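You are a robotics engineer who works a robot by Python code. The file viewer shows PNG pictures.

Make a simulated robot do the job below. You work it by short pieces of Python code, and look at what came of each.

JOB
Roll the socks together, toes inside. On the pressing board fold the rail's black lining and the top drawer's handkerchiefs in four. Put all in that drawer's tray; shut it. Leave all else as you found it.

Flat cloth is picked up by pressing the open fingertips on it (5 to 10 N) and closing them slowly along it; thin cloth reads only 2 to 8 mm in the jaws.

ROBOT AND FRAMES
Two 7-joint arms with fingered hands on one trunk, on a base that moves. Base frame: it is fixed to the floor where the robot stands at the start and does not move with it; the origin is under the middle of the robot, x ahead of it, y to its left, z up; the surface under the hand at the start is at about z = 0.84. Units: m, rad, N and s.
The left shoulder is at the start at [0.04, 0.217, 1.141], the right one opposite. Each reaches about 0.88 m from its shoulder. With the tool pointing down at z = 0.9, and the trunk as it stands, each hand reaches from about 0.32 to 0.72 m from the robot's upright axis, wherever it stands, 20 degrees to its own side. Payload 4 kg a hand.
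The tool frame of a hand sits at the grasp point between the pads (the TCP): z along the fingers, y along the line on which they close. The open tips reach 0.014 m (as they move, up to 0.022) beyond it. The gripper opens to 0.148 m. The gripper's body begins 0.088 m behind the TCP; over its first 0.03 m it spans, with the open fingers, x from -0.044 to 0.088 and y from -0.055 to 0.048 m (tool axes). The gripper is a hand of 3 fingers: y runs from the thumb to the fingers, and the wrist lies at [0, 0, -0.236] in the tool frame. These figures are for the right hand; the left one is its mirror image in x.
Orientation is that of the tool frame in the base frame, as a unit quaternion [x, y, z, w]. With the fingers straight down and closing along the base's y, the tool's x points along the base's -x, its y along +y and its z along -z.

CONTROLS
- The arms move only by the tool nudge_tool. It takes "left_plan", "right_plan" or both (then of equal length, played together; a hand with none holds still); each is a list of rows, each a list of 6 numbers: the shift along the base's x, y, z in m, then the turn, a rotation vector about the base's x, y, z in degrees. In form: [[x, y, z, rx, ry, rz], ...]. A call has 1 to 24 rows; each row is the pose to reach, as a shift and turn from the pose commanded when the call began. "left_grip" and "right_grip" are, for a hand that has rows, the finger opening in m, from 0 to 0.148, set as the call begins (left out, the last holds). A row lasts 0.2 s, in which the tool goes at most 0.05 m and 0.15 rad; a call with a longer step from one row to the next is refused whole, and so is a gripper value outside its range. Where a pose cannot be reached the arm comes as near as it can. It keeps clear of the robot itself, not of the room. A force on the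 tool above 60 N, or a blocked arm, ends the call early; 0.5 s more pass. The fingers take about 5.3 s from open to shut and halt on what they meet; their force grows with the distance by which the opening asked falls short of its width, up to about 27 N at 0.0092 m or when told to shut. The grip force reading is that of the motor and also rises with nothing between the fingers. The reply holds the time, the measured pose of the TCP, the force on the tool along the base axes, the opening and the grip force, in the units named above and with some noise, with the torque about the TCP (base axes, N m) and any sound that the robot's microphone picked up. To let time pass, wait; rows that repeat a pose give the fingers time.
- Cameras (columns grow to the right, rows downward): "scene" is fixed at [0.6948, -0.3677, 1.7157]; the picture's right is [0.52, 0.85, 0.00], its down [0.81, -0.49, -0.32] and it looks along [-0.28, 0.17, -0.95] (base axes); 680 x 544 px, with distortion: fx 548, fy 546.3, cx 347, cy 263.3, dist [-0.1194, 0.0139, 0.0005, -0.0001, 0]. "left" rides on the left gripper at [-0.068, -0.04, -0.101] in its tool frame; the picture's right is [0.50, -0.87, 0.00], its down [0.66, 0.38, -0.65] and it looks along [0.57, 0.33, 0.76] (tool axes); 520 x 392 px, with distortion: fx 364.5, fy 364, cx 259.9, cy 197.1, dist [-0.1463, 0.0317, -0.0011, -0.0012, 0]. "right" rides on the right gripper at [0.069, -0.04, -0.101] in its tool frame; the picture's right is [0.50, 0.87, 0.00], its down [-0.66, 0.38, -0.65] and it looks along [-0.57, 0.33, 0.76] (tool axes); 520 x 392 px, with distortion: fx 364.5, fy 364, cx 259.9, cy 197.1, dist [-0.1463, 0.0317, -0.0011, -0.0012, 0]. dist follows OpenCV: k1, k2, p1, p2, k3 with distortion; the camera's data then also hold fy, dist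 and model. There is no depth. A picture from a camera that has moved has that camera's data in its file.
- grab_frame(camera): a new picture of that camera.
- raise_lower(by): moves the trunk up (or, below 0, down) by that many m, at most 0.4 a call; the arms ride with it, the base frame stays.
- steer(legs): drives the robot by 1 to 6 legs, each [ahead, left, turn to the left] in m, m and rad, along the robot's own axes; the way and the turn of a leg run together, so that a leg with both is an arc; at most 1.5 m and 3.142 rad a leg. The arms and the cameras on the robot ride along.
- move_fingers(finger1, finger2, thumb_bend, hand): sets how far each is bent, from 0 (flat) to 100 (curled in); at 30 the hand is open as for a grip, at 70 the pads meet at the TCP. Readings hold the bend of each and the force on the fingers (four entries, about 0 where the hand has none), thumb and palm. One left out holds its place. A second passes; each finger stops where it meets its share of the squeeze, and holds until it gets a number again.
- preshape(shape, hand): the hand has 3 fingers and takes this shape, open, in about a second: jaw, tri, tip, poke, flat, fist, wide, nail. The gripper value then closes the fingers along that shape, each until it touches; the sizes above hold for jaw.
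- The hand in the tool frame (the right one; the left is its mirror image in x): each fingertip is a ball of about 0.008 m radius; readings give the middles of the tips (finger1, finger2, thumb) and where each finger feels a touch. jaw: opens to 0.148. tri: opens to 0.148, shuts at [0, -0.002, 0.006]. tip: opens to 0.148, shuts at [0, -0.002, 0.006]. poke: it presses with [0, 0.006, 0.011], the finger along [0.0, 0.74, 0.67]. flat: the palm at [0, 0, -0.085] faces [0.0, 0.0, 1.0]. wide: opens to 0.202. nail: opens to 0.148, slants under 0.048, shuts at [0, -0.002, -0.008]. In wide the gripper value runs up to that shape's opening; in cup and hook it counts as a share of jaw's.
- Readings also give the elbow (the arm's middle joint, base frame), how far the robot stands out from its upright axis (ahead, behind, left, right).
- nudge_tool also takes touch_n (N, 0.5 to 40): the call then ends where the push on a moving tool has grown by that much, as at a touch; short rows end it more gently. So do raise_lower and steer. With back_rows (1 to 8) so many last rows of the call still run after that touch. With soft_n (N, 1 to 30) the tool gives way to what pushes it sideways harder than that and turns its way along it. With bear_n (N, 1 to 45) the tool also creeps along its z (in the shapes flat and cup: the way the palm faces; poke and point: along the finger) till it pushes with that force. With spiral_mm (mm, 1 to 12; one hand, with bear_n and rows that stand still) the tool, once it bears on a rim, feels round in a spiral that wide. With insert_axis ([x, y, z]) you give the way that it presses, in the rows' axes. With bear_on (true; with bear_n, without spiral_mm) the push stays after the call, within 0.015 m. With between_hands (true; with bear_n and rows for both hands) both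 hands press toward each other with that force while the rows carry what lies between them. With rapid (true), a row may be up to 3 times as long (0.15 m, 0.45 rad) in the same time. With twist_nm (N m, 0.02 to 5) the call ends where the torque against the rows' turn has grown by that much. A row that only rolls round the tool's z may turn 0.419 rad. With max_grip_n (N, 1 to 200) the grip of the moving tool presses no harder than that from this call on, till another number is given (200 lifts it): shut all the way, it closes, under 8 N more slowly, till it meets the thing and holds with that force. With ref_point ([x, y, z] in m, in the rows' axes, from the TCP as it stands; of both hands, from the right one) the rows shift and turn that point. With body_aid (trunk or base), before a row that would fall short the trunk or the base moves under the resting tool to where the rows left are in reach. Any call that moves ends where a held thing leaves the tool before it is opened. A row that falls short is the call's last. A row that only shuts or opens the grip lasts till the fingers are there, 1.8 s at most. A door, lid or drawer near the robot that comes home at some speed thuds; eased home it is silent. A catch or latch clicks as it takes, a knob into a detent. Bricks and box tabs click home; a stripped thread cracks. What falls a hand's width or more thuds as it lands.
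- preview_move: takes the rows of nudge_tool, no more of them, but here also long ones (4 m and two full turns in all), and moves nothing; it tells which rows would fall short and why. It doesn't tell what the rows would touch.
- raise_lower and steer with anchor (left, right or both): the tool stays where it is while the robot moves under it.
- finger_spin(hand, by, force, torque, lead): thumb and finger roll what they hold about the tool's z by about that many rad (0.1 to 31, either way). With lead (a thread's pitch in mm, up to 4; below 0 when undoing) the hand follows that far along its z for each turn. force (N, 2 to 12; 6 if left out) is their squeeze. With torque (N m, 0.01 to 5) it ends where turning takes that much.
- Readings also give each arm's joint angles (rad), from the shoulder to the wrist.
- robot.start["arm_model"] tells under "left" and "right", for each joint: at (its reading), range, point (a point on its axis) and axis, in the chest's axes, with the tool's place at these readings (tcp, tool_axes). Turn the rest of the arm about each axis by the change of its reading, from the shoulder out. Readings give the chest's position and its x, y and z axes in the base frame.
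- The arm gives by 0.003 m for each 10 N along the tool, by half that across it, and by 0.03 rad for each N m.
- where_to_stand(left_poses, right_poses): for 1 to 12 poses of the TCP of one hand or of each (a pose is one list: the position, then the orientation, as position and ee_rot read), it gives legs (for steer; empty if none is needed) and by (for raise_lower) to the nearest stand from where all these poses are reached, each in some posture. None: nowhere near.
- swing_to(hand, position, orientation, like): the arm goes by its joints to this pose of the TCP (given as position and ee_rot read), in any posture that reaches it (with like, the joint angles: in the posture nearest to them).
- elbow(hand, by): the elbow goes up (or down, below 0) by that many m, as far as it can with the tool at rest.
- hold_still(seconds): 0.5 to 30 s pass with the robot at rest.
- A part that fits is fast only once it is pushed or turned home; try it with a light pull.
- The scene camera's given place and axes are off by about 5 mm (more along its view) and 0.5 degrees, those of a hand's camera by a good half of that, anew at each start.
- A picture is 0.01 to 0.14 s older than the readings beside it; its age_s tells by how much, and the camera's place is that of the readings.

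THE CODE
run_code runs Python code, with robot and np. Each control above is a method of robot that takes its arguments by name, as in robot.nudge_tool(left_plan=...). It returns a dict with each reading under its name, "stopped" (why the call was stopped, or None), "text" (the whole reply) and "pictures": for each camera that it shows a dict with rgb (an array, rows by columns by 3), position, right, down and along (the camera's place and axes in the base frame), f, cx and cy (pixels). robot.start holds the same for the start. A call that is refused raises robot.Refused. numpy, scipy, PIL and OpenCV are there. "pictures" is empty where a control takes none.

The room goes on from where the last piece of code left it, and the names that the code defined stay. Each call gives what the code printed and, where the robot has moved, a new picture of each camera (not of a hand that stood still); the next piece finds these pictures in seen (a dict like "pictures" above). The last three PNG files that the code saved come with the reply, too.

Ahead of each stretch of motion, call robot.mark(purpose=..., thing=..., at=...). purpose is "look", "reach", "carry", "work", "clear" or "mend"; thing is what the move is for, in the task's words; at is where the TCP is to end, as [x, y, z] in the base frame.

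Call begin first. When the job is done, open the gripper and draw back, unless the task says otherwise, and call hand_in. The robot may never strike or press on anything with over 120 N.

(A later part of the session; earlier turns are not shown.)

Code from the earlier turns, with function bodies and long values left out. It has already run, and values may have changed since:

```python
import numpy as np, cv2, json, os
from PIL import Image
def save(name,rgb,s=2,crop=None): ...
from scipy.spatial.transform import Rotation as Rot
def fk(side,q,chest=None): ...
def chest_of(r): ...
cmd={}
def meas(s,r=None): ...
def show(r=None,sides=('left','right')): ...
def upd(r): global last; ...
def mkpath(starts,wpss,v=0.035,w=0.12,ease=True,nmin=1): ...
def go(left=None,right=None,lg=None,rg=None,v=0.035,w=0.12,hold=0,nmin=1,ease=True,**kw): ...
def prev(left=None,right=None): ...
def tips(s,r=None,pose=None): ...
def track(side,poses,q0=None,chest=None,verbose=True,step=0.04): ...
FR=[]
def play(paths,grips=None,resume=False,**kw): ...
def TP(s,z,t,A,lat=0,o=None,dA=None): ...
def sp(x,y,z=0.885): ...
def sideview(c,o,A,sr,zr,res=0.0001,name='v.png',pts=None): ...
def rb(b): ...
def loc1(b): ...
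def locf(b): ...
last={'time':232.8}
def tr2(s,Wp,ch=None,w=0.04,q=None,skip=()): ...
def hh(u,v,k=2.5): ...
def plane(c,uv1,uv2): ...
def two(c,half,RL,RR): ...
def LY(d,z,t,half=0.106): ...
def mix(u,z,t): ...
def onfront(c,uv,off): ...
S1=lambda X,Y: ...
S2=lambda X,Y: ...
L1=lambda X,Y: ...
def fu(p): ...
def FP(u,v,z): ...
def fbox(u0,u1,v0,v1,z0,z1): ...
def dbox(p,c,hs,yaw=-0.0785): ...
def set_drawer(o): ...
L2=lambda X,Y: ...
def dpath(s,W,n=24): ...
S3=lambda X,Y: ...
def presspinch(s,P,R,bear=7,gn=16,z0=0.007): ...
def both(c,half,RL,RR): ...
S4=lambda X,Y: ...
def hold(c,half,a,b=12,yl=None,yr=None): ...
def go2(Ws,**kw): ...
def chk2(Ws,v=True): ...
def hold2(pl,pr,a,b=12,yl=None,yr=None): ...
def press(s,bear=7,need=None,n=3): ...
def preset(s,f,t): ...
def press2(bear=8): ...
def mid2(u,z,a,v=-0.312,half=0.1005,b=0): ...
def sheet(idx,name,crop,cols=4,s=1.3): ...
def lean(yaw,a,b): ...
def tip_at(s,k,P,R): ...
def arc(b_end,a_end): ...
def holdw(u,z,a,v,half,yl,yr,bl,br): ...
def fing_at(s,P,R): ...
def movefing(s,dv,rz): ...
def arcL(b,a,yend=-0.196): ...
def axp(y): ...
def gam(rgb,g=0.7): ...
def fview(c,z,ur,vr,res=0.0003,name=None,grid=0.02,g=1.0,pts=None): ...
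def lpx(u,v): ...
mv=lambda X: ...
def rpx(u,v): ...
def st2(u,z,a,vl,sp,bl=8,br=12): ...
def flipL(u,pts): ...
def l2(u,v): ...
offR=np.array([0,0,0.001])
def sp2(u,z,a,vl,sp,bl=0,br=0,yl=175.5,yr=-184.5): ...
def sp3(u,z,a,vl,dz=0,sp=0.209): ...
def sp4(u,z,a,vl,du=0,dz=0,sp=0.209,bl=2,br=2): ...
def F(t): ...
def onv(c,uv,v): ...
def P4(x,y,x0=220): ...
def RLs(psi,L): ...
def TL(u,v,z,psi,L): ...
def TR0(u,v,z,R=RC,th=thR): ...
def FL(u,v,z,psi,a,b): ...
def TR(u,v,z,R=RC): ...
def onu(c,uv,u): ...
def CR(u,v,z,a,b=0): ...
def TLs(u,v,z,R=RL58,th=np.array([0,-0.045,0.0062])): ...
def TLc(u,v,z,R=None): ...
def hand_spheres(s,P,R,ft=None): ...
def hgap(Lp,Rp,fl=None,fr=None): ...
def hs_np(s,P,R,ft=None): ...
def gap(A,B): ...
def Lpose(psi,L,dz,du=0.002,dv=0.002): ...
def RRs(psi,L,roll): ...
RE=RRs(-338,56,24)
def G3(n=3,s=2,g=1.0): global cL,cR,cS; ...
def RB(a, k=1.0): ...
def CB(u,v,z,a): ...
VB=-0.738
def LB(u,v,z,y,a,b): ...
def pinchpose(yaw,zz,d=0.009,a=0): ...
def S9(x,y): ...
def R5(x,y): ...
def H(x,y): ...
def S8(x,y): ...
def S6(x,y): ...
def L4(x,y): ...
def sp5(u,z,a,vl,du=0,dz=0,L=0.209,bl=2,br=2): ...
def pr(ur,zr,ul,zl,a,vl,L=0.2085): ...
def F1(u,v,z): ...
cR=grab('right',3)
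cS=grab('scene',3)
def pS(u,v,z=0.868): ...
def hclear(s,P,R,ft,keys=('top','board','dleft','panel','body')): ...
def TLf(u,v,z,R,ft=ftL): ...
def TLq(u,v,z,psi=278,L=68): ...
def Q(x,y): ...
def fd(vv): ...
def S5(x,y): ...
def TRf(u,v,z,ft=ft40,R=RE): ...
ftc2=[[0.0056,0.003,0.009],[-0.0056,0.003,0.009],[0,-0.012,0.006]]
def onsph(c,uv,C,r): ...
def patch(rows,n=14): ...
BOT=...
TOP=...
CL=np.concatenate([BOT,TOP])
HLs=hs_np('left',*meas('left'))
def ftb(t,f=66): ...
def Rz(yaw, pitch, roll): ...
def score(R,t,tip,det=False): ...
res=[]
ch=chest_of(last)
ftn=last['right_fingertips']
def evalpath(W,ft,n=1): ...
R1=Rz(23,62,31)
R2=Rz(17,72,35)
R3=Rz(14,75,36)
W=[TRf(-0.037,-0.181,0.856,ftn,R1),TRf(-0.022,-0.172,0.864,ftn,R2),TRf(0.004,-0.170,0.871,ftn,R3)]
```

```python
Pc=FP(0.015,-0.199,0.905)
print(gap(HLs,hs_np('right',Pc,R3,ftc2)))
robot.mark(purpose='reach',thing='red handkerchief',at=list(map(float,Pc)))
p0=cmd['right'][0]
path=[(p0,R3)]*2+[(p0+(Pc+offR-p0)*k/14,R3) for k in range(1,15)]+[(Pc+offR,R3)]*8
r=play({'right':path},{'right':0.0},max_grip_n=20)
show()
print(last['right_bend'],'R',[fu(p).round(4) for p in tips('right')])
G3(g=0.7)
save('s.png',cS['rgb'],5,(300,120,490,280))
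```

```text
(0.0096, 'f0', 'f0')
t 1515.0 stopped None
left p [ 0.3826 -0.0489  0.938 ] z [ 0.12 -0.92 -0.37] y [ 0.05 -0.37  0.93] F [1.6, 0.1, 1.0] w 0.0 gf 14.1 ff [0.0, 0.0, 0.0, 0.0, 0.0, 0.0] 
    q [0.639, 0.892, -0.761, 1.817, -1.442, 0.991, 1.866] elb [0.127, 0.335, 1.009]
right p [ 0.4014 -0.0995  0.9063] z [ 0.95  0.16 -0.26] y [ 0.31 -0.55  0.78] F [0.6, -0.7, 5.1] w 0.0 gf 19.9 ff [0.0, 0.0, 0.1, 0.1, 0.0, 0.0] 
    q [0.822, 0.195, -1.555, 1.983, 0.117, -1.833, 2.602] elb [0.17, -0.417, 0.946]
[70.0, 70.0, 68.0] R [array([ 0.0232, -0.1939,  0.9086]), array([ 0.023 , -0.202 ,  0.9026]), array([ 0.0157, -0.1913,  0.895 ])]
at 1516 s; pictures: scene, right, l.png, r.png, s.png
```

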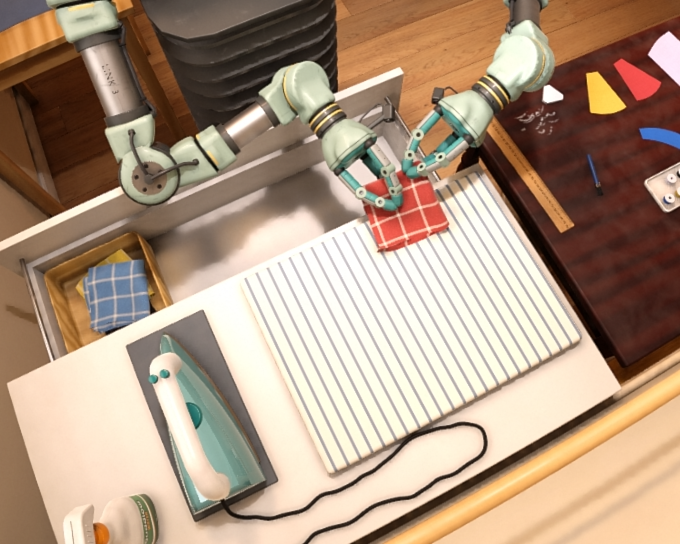

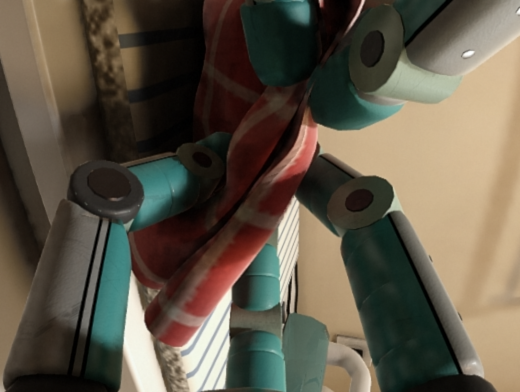

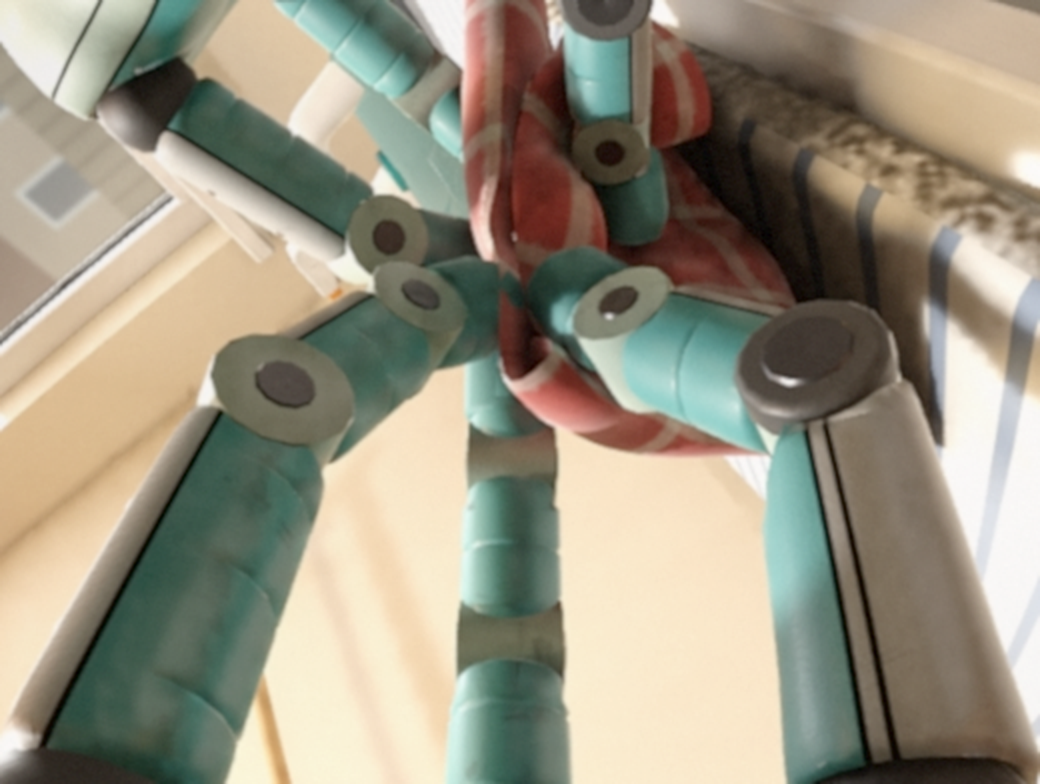

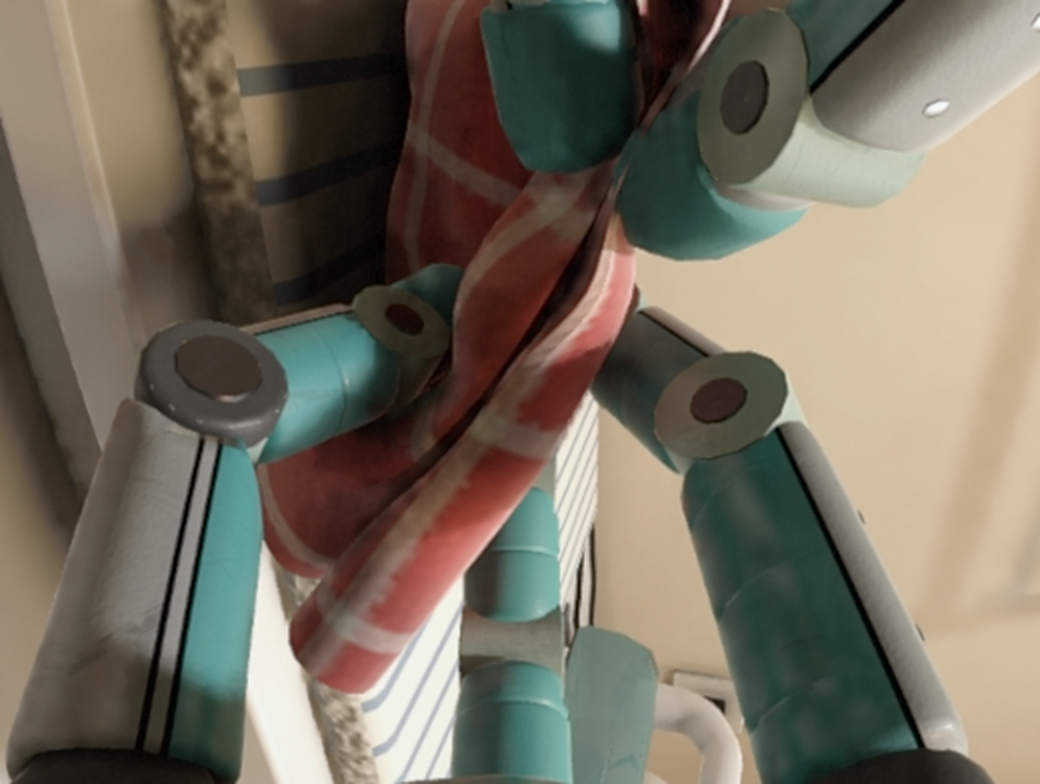

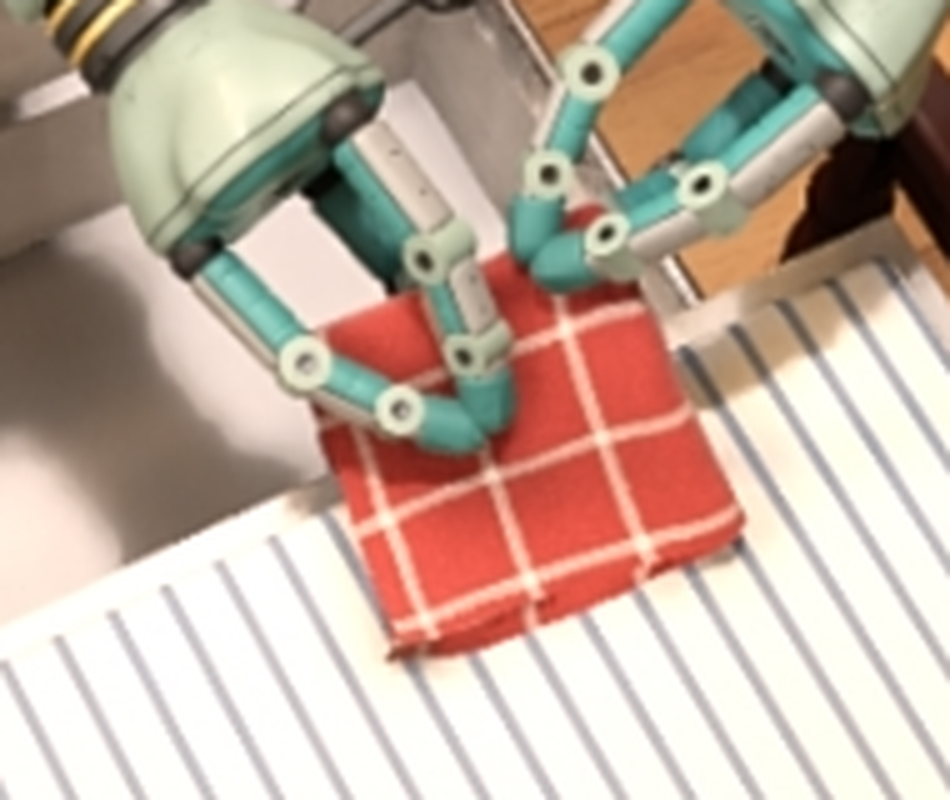

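```python
p0,R0=cmd['left']; f0=fu(p0)
WLw=[(FP(f0[0]-0.012,f0[1]+0.014,f0[2]),R0),(FP(f0[0]-0.022,f0[1]+0.05,f0[2]+0.008),R0),(FP(f0[0]-0.02,f0[1]+0.15,f0[2]+0.06),RLs(278,55))]
tr2('left',WLw,w=0); prev(left=WLw)
robot.mark(purpose='clear',thing='red handkerchief',at=list(map(float,WLw[-1][0])))
upd(robot.move_fingers(finger1=68,finger2=68,thumb_bend=60,hand='left'))
print(last['left_bend'],last['stopped'])
go(left=WLw,v=0.025,resume=True)
show()
G3(g=0.7)
save('s.png',cS['rgb'],5,(300,120,490,280))
```

```text
[ 0.37 -0.04  0.94] err 0.000 0.0 q [ 0.62  0.93 -0.74  1.85 -1.42  0.99  1.87] elb [0.12 0.35 1.01] wr [0.34 0.18 1.03]
       [('board', 0.062), ('top', 0.07), ('dleft', 0.151)]
[0.36 0.   0.95] err 0.000 0.0 q [ 0.57  1.01 -0.68  1.84 -1.33  1.04  1.77] elb [0.1  0.37 1.03] wr [0.33 0.22 1.04]
       [('board', 0.074), ('top', 0.08), ('dleft', 0.156)]
[0.37 0.1  1.  ] err 0.000 0.0 q [ 0.79  1.19 -0.71  1.77 -1.41  1.37  1.73] elb [0.09 0.4  1.1 ] wr [0.35 0.29 1.14]
       [('board', 0.133), ('top', 0.147), ('dleft', 0.232)]
every row is in reach
left fingertips at the last pose, as now bent (base frame): [[0.371, 0.093, 0.995], [0.381, 0.094, 0.995], [0.374, 0.103, 0.984]]
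[68.0, 67.0, 60.0] None
t 1519.6 stopped None
left p [0.3743 0.1023 0.9978] z [ 0.11 -0.81 -0.57] y [ 0.08 -0.57  0.82] F [1.2, 0.0, 0.7] w 0.0194 gf 0.0 ff [0.1, 0.1, 0.1, 0.0, 0.0, 0.1] 
    q [0.778, 1.206, -0.714, 1.77, -1.396, 1.36, 1.712] elb [0.089, 0.401, 1.104]
right p [ 0.4015 -0.0996  0.9062] z [ 0.95  0.16 -0.26] y [ 0.31 -0.55  0.78] F [0.6, -0.9, 5.0] w 0.0 gf 20.3 ff [0.1, 0.0, 0.0, 0.0, 0.0, 0.0] 
    q [0.824, 0.197, -1.555, 1.983, 0.117, -1.833, 2.602] elb [0.17, -0.418, 0.946]
at 1520 s; pictures: scene, left, l.png, r.png, s.png
```

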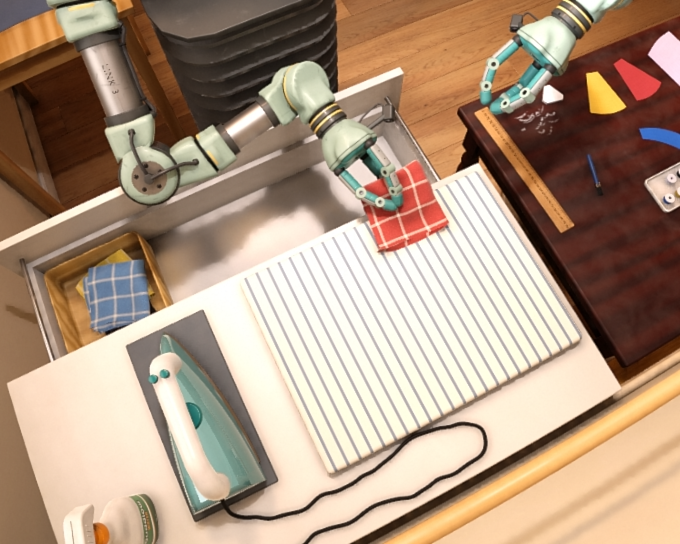

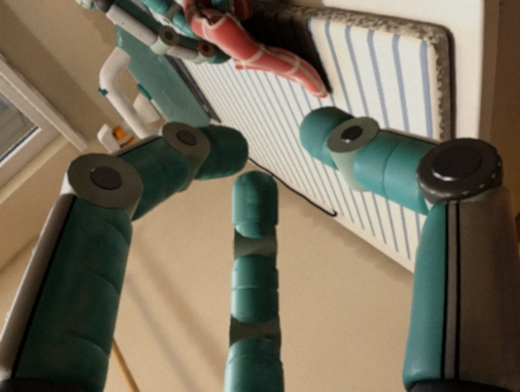

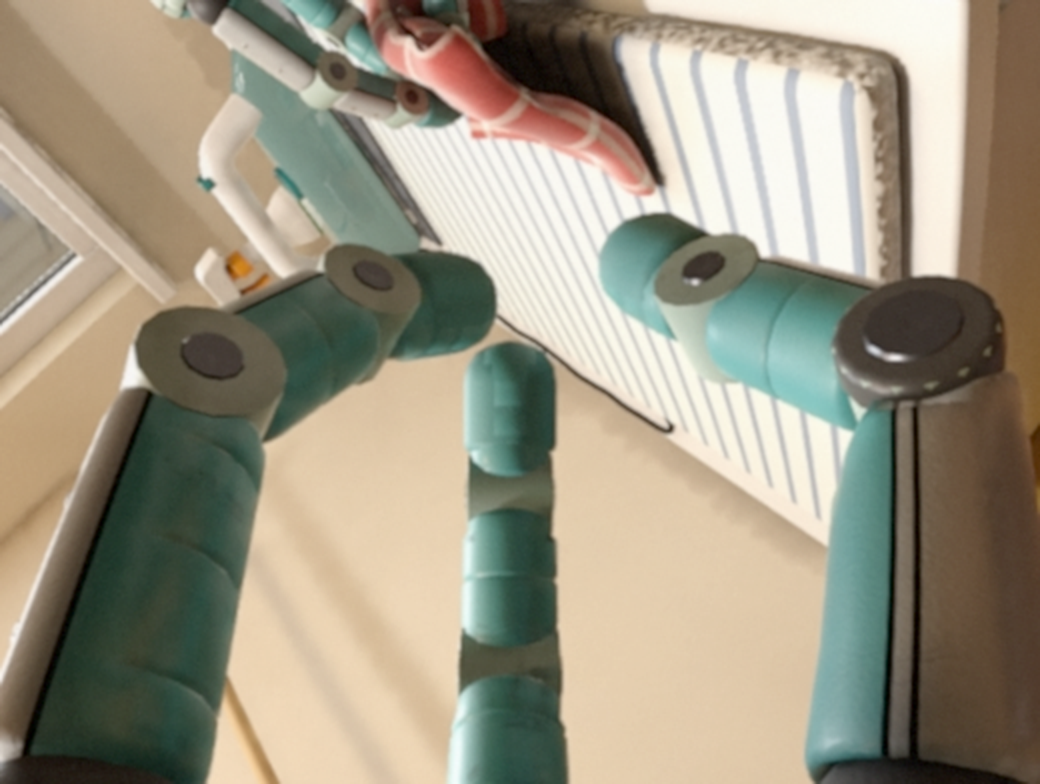

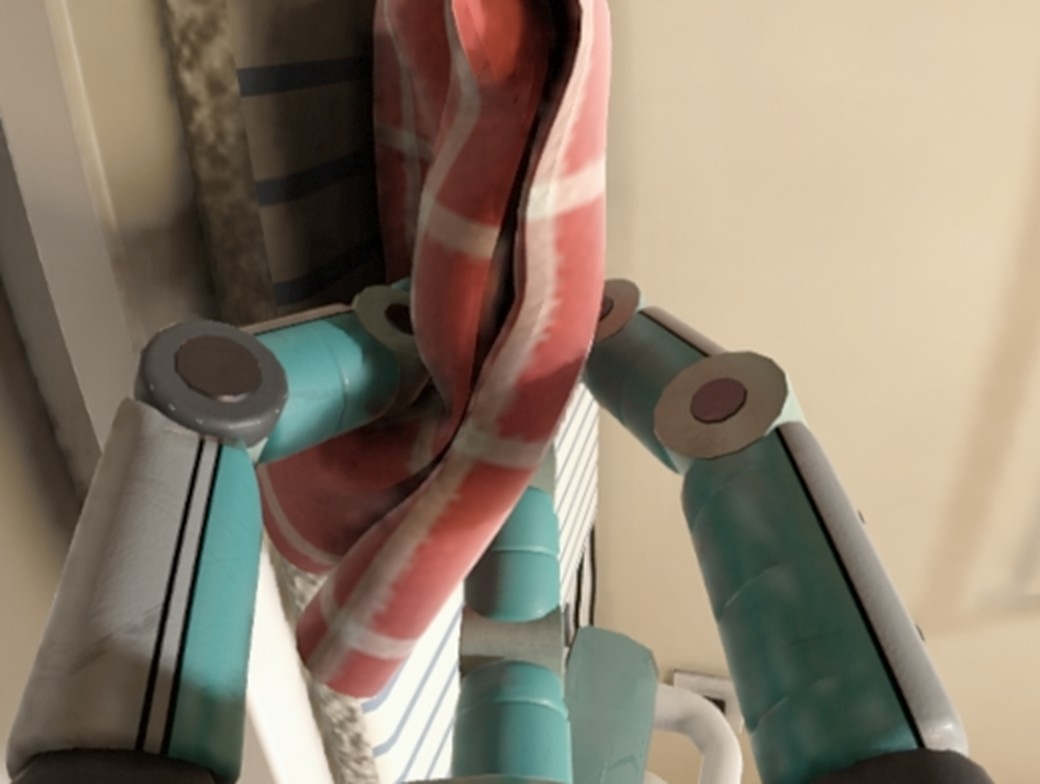

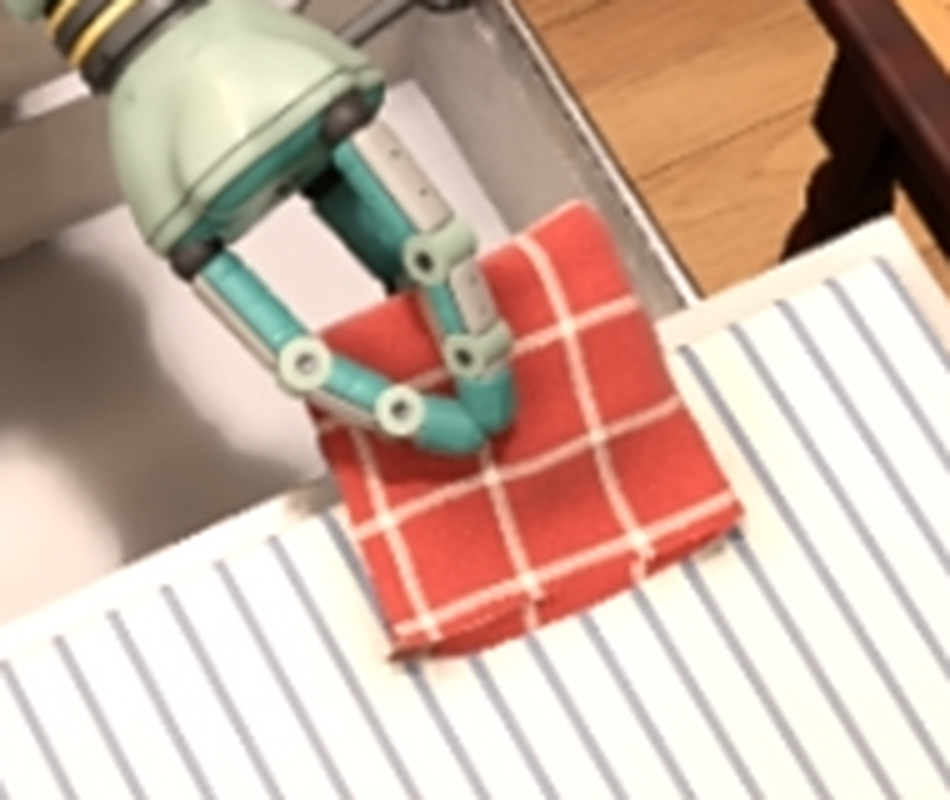

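```python
def mid(Ra,Rb,f): return Rot.from_rotvec(f*(Rb*Ra.inv()).as_rotvec())*Ra
W1=[(FP(0.026,-0.204,0.94),mid(R3,RB(40),0.45)),CB(0.032,-0.215,0.975,40),CB(0.028,-0.24,1.0,33)]
W2=[CB(0,-0.32,1.008,29),CB(-0.07,-0.50,1.0,23),CB(-0.104,-0.69,0.945,19),CB(-0.092,VB,0.87,20),CB(-0.072,VB,0.81,23),CB(-0.068,VB,0.79,24)]
q=tr2('right',W1+W2,w=0,skip=('board',))
prev(right=W1+W2)
robot.mark(purpose='carry',thing='red handkerchief',at=list(map(float,FP(-0.14,VB,0.69))))
go(right=W1,v=0.018,w=0.09,resume=True)
show(sides=('right',))
G3(g=0.7)
save('s.png',cS['rgb'],5,(270,100,490,280))
```

```text
[ 0.41 -0.11  0.94] err 0.000 0.0 q [ 1.01  0.26 -1.44  2.08  0.6  -1.79  2.4 ] elb [ 0.21 -0.44  1.  ] wr [ 0.21 -0.17  1.05]
       [('top', 0.076), ('iron', 0.132), ('panel', 0.141)]
[ 0.42 -0.12  0.98] err 0.000 0.0 q [ 1.24  0.32 -1.35  2.02  1.17 -1.7   2.14] elb [ 0.24 -0.46  1.09] wr [ 0.27 -0.19  1.14]
       [('top', 0.117), ('iron', 0.151), ('handle', 0.166)]
[ 0.41 -0.14  1.  ] err 0.000 0.0 q [ 1.33  0.38 -1.3   2.02  1.41 -1.7   2.11] elb [ 0.24 -0.49  1.12] wr [ 0.29 -0.22  1.18]
       [('top', 0.142), ('iron', 0.175), ('handle', 0.176)]
[ 0.38 -0.22  1.01] err 0.000 0.0 q [ 1.34  0.61 -1.26  2.17  1.57 -1.67  2.06] elb [ 0.2  -0.56  1.13] wr [ 0.26 -0.3   1.2 ]
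       [('top', 0.151), ('iron', 0.206), ('handle', 0.212)]
[ 0.29 -0.39  1.  ] err 0.000 0.0 q [ 1.22  1.2  -1.12  2.33  1.82 -1.46  1.61] elb [ 0.03 -0.69  1.15] wr [ 0.2  -0.47  1.2 ]
       [('wall', 0.119), ('iron', 0.133), ('top', 0.155)]
[ 0.24 -0.58  0.94] err 0.000 0.0 q [ 1.02  1.61 -1.18  1.99  2.11 -1.15  0.69] elb [-0.1  -0.72  1.2 ] wr [ 0.17 -0.66  1.15]
       [('wall', 0.083), ('top', 0.125), ('iron', 0.133)]
[ 0.25 -0.63  0.87] err 0.000 0.0 q [ 0.91  1.55 -1.29  1.76  2.15 -0.96  0.33] elb [-0.09 -0.72  1.18] wr [ 0.17 -0.71  1.08]
       [('top', 0.074), ('wall', 0.084), ('iron', 0.117)]
[ 0.27 -0.63  0.81] err 0.000 0.0 q [ 0.82  1.45 -1.34  1.64  2.12 -0.76  0.15] elb [-0.06 -0.71  1.15] wr [ 0.18 -0.71  1.01]
       [('top', 0.046), ('dright', 0.081), ('wall', 0.09)]
[ 0.28 -0.63  0.79] err 0.000 0.0 q [ 0.78  1.41 -1.34  1.6   2.13 -0.7   0.08] elb [-0.06 -0.71  1.14] wr [ 0.18 -0.71  0.99]
       [('top', 0.043), ('dright', 0.066), ('wall', 0.093)]
every row is in reach
right fingertips at the last pose, as now bent (base frame): [[0.282, -0.624, 0.786], [0.281, -0.633, 0.782], [0.267, -0.626, 0.781]]
t 1522.6 stopped None
right p [ 0.4113 -0.1415  1.0002] z [ 0.53  0.33 -0.78] y [ 0.85 -0.21  0.49] F [0.6, -1.3, 2.7] w 0.0 gf 20.2 ff [0.1, 0.0, 0.1, 0.1, 0.0, 0.0] 
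    q [1.3, 0.37, -1.262, 2.033, 1.419, -1.752, 2.128] elb [0.238, -0.486, 1.109]
at 1523 s; pictures: scene, right, l.png, r.png, s.png
```

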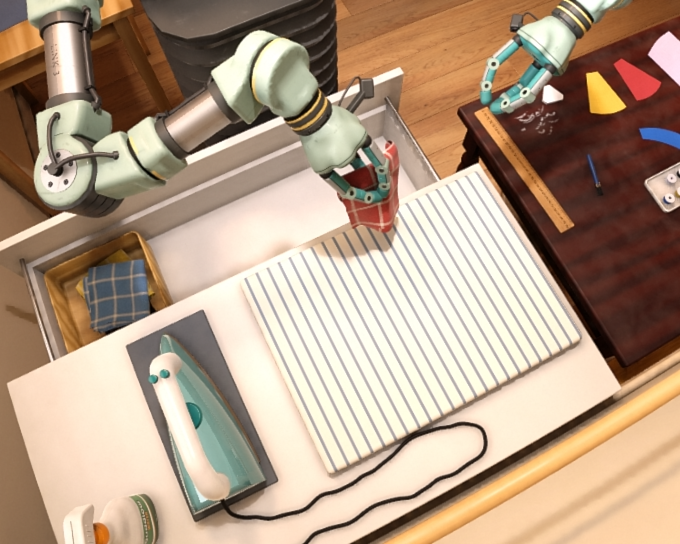

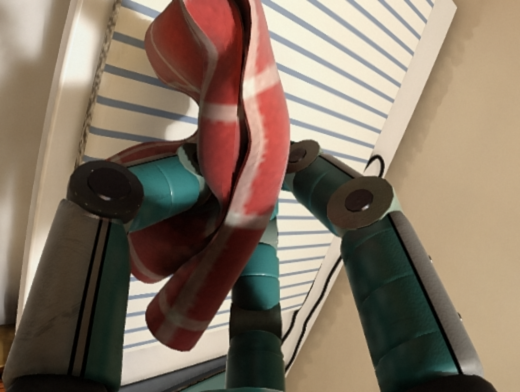

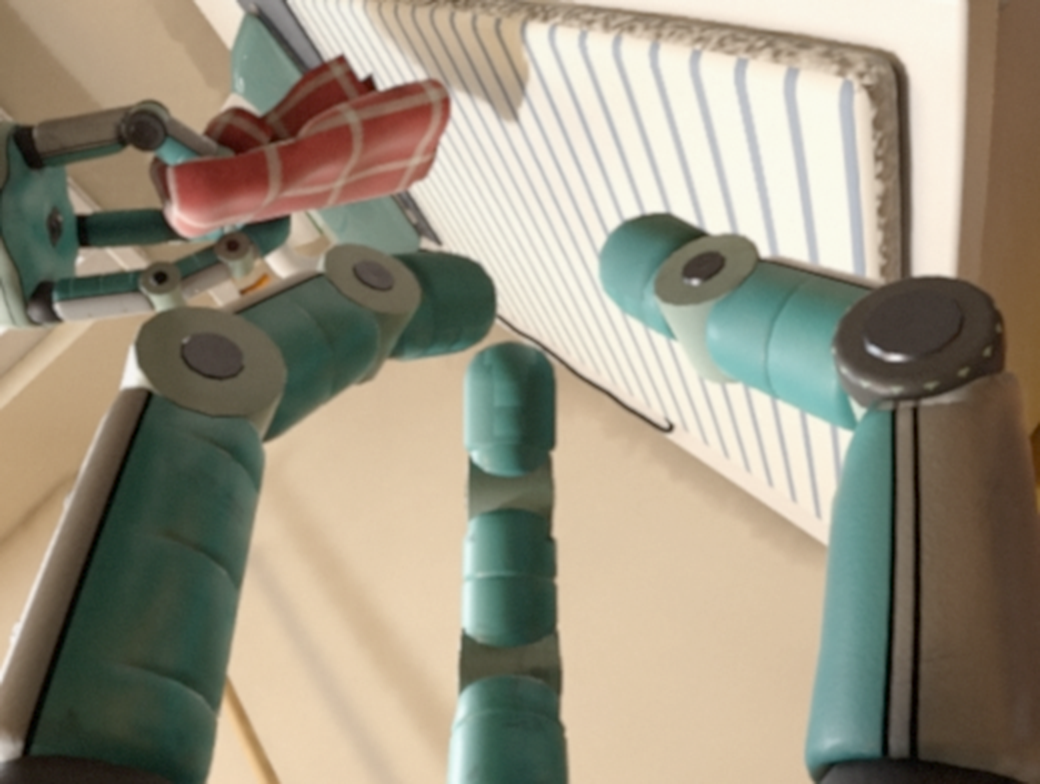

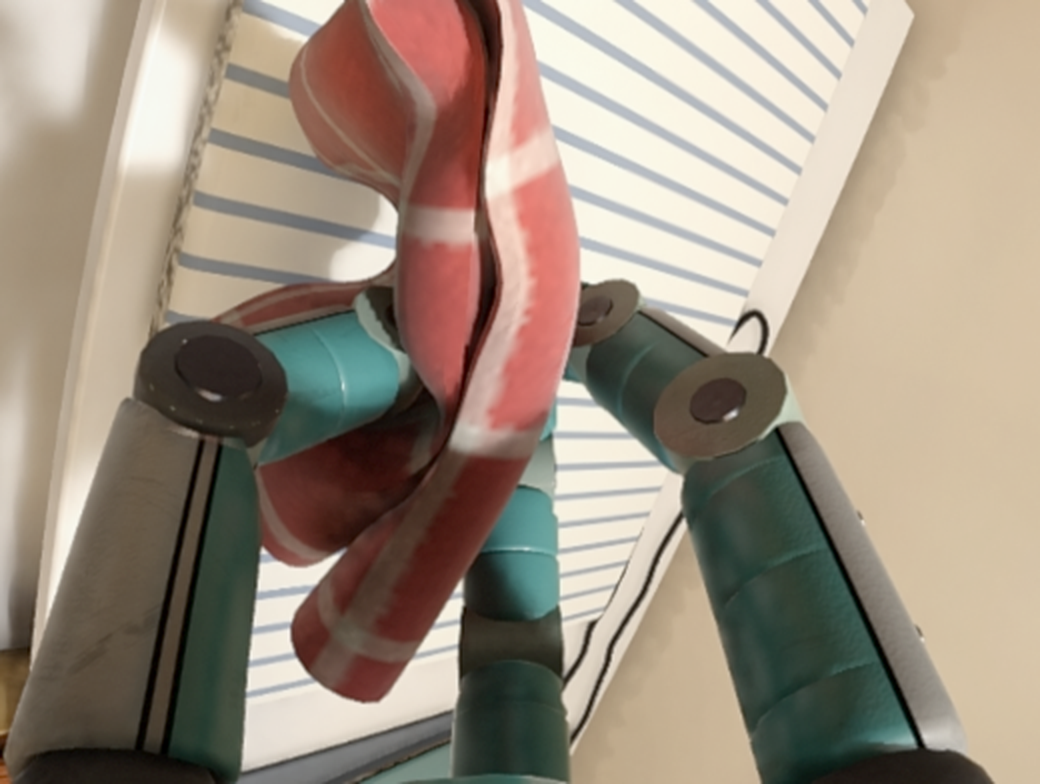

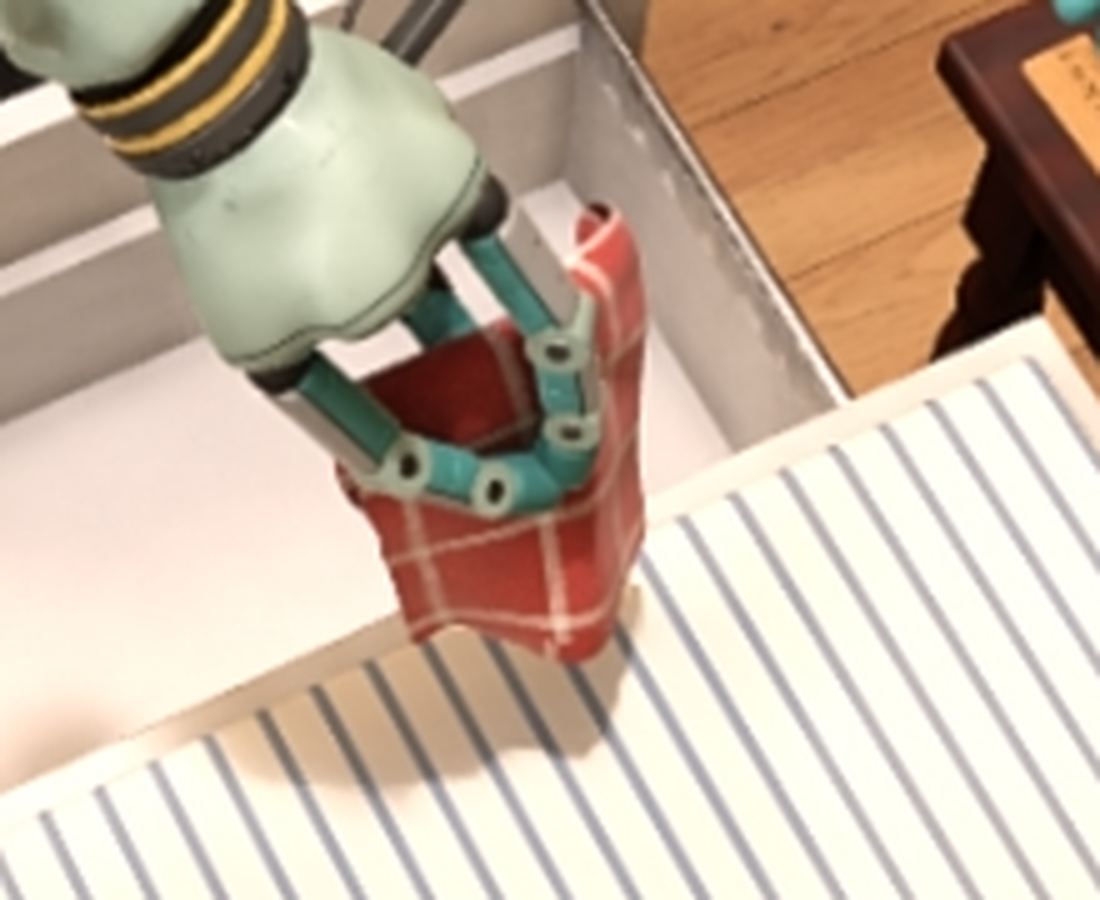

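```python
pc=np.array(cR['position'])
idx=[(i,t) for i,(cam,t,c) in enumerate(FR) if cam=='right' and np.linalg.norm(np.array(c['position'])-pc)<0.02]
print(idx)
print([(i,cam,round(t)) for i,(cam,t,c) in enumerate(FR) if idx and idx[0][1]-1<=t<=idx[0][1]+25])
```

```text
[(656, 1324.3), (820, 1522.6)]
[(654, 'scene', 1324), (655, 'left', 1324), (656, 'right', 1324), (657, 'scene', 1332), (658, 'left', 1332), (659, 'right', 1332), (660, 'scene', 1334), (661, 'left', 1334), (662, 'right', 1334), (663, 'scene', 1337), (664, 'left', 1337), (665, 'right', 1337), (666, 'scene', 1339), (667, 'left', 1339), (668, 'right', 1339), (669, 'scene', 1342), (670, 'left', 1342), (671, 'right', 1342), (672, 'scene', 1342), (673, 'scene', 1345), (674, 'left', 1345), (675, 'right', 1345), (676, 'scene', 1347), (677, 'left', 1347), (678, 'right', 1347)]
at 1523 s; pictures: none, as the robot has not moved
```

```python
def sheet(ims,name,cols=3):
    h=max(i.shape[0] for i in ims); w=max(i.shape[1] for i in ims); rows=(len(ims)+cols-1)//cols
    S=np.zeros((rows*h,cols*w,3),np.uint8)
    for k,i in enumerate(ims): S[(k//cols)*h:(k//cols)*h+i.shape[0],(k%cols)*w:(k%cols)*w+i.shape[1]]=i
    Image.fromarray(S).save(name)
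sheet([gam(FR[i][2]['rgb'],0.7) for i in (656,655,659,662,665,668)],'a.png')
def crop(c,box,s): return np.array(Image.fromarray(c['rgb']).crop(box).resize((int((box[2]-box[0])*s),int((box[3]-box[1])*s)),Image.LANCZOS))
sheet([crop(FR[654][2],(290,110,460,270),3)]+[crop(FR[i][2],(30,200,200,360),3) for i in (657,660,663,666,669)],'b.png')
```

```text
at 1523 s; pictures: a.png, b.png
```

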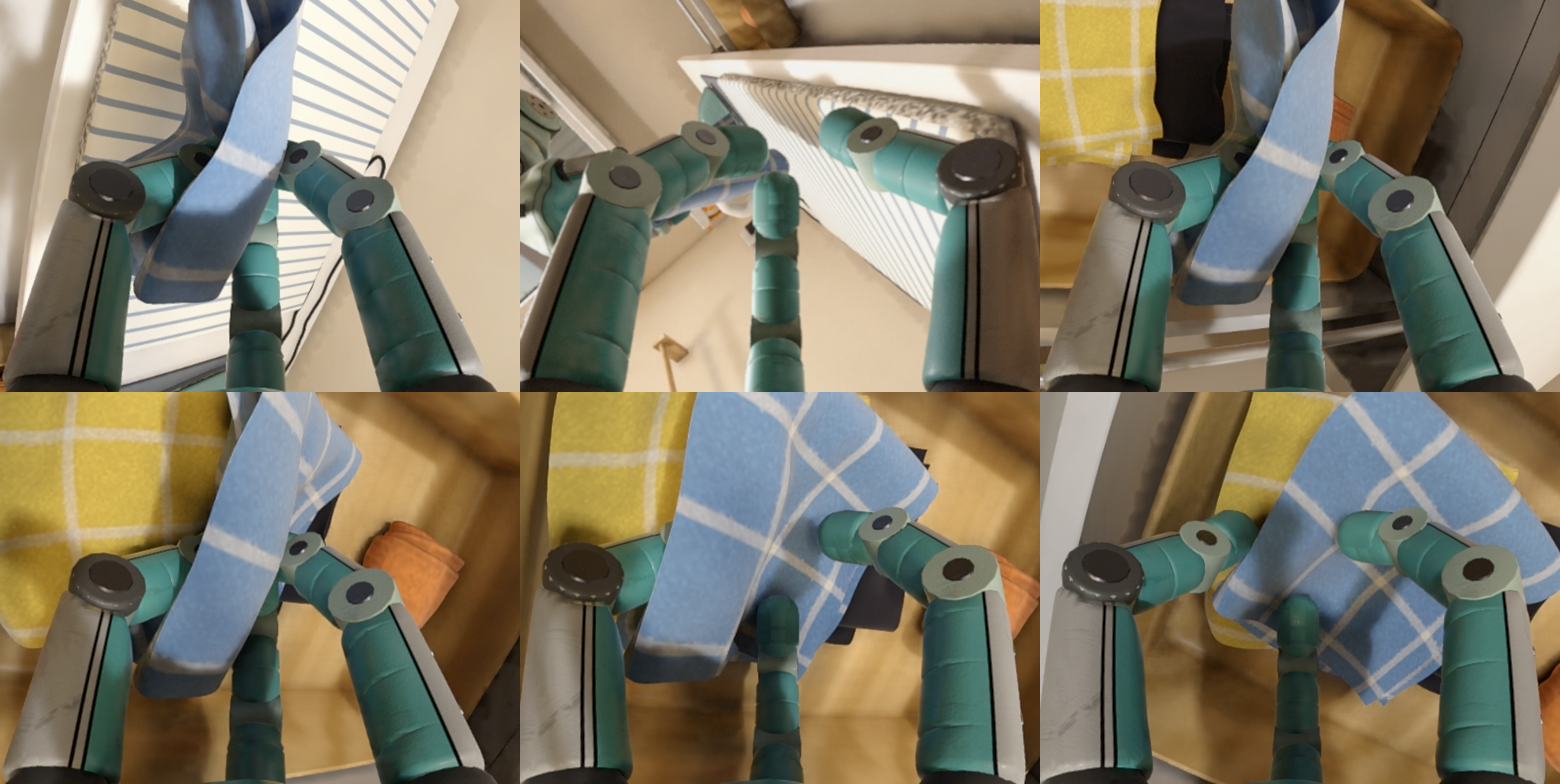

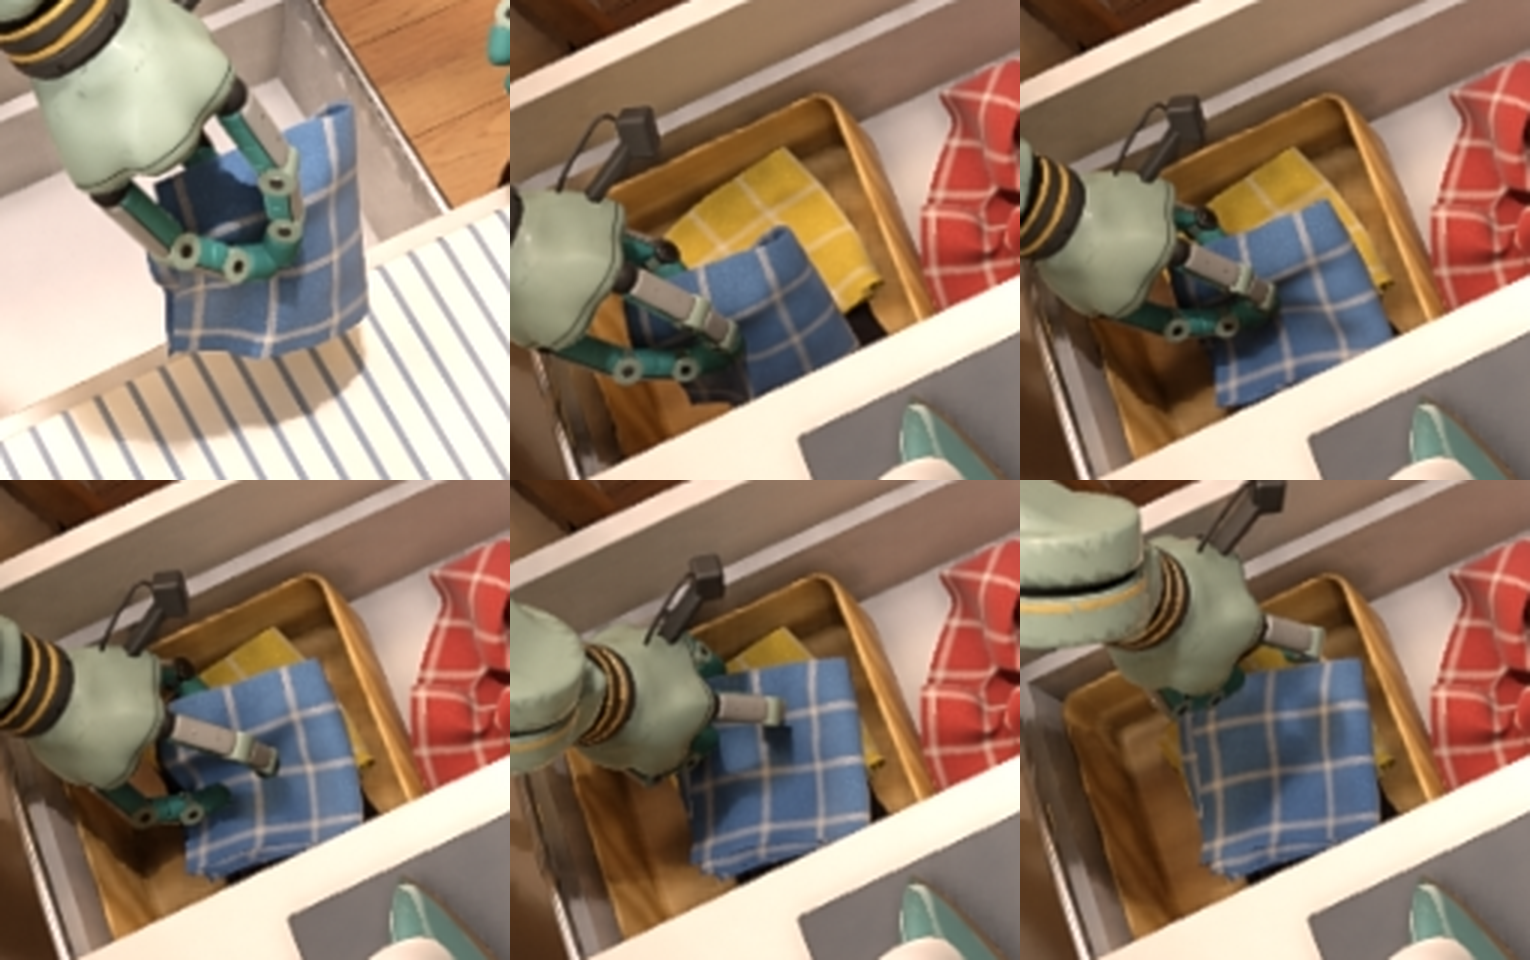

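```python
W2=[CB(0,-0.32,1.008,28),CB(-0.07,-0.50,1.0,20),CB(-0.104,-0.68,0.945,15),CB(-0.104,-0.735,0.87,15)]
q=tr2('right',W2,w=0,skip=('board',))
r=prev(right=W2)
assert 'every row' in r['text']
go(right=W2,v=0.03,w=0.10,resume=True)
show(sides=('right',))
G3(g=0.7)
save('s.png',cS['rgb'],5,(20,190,220,370))
```

```text
[ 0.38 -0.22  1.01] err 0.000 0.0 q [ 1.31  0.6  -1.21  2.16  1.6  -1.72  2.06] elb [ 0.2  -0.56  1.12] wr [ 0.27 -0.3   1.2 ]
       [('top', 0.151), ('iron', 0.199), ('handle', 0.207)]
[ 0.29 -0.39  1.  ] err 0.000 0.0 q [ 1.19  1.17 -1.05  2.3   1.9  -1.54  1.63] elb [ 0.04 -0.69  1.15] wr [ 0.21 -0.47  1.21]
       [('wall', 0.123), ('iron', 0.133), ('top', 0.155)]
[ 0.24 -0.57  0.94] err 0.000 0.0 q [ 0.96  1.56 -1.09  1.98  2.15 -1.28  0.79] elb [-0.09 -0.72  1.19] wr [ 0.18 -0.65  1.16]
       [('wall', 0.084), ('top', 0.125), ('iron', 0.134)]
[ 0.24 -0.62  0.87] err 0.000 0.0 q [ 0.84  1.54 -1.19  1.76  2.17 -1.08  0.43] elb [-0.09 -0.72  1.18] wr [ 0.18 -0.71  1.08]
       [('wall', 0.084), ('top', 0.086), ('panel', 0.123)]
every row is in reach
right fingertips at the last pose, as now bent (base frame): [[0.245, -0.618, 0.866], [0.244, -0.627, 0.862], [0.23, -0.62, 0.862]]
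t 1527.5 stopped None
right p [ 0.2403 -0.6261  0.8701] z [ 0.27  0.35 -0.9 ] y [ 0.96 -0.21  0.2 ] F [0.1, -0.7, 2.4] w 0.0 gf 20.1 ff [0.1, 0.0, 0.0, 0.1, 0.0, 0.0] 
    q [0.826, 1.552, -1.171, 1.782, 2.159, -1.086, 0.443] elb [-0.089, -0.72, 1.178]
at 1528 s; pictures: scene, right, l.png, r.png, s.png
```

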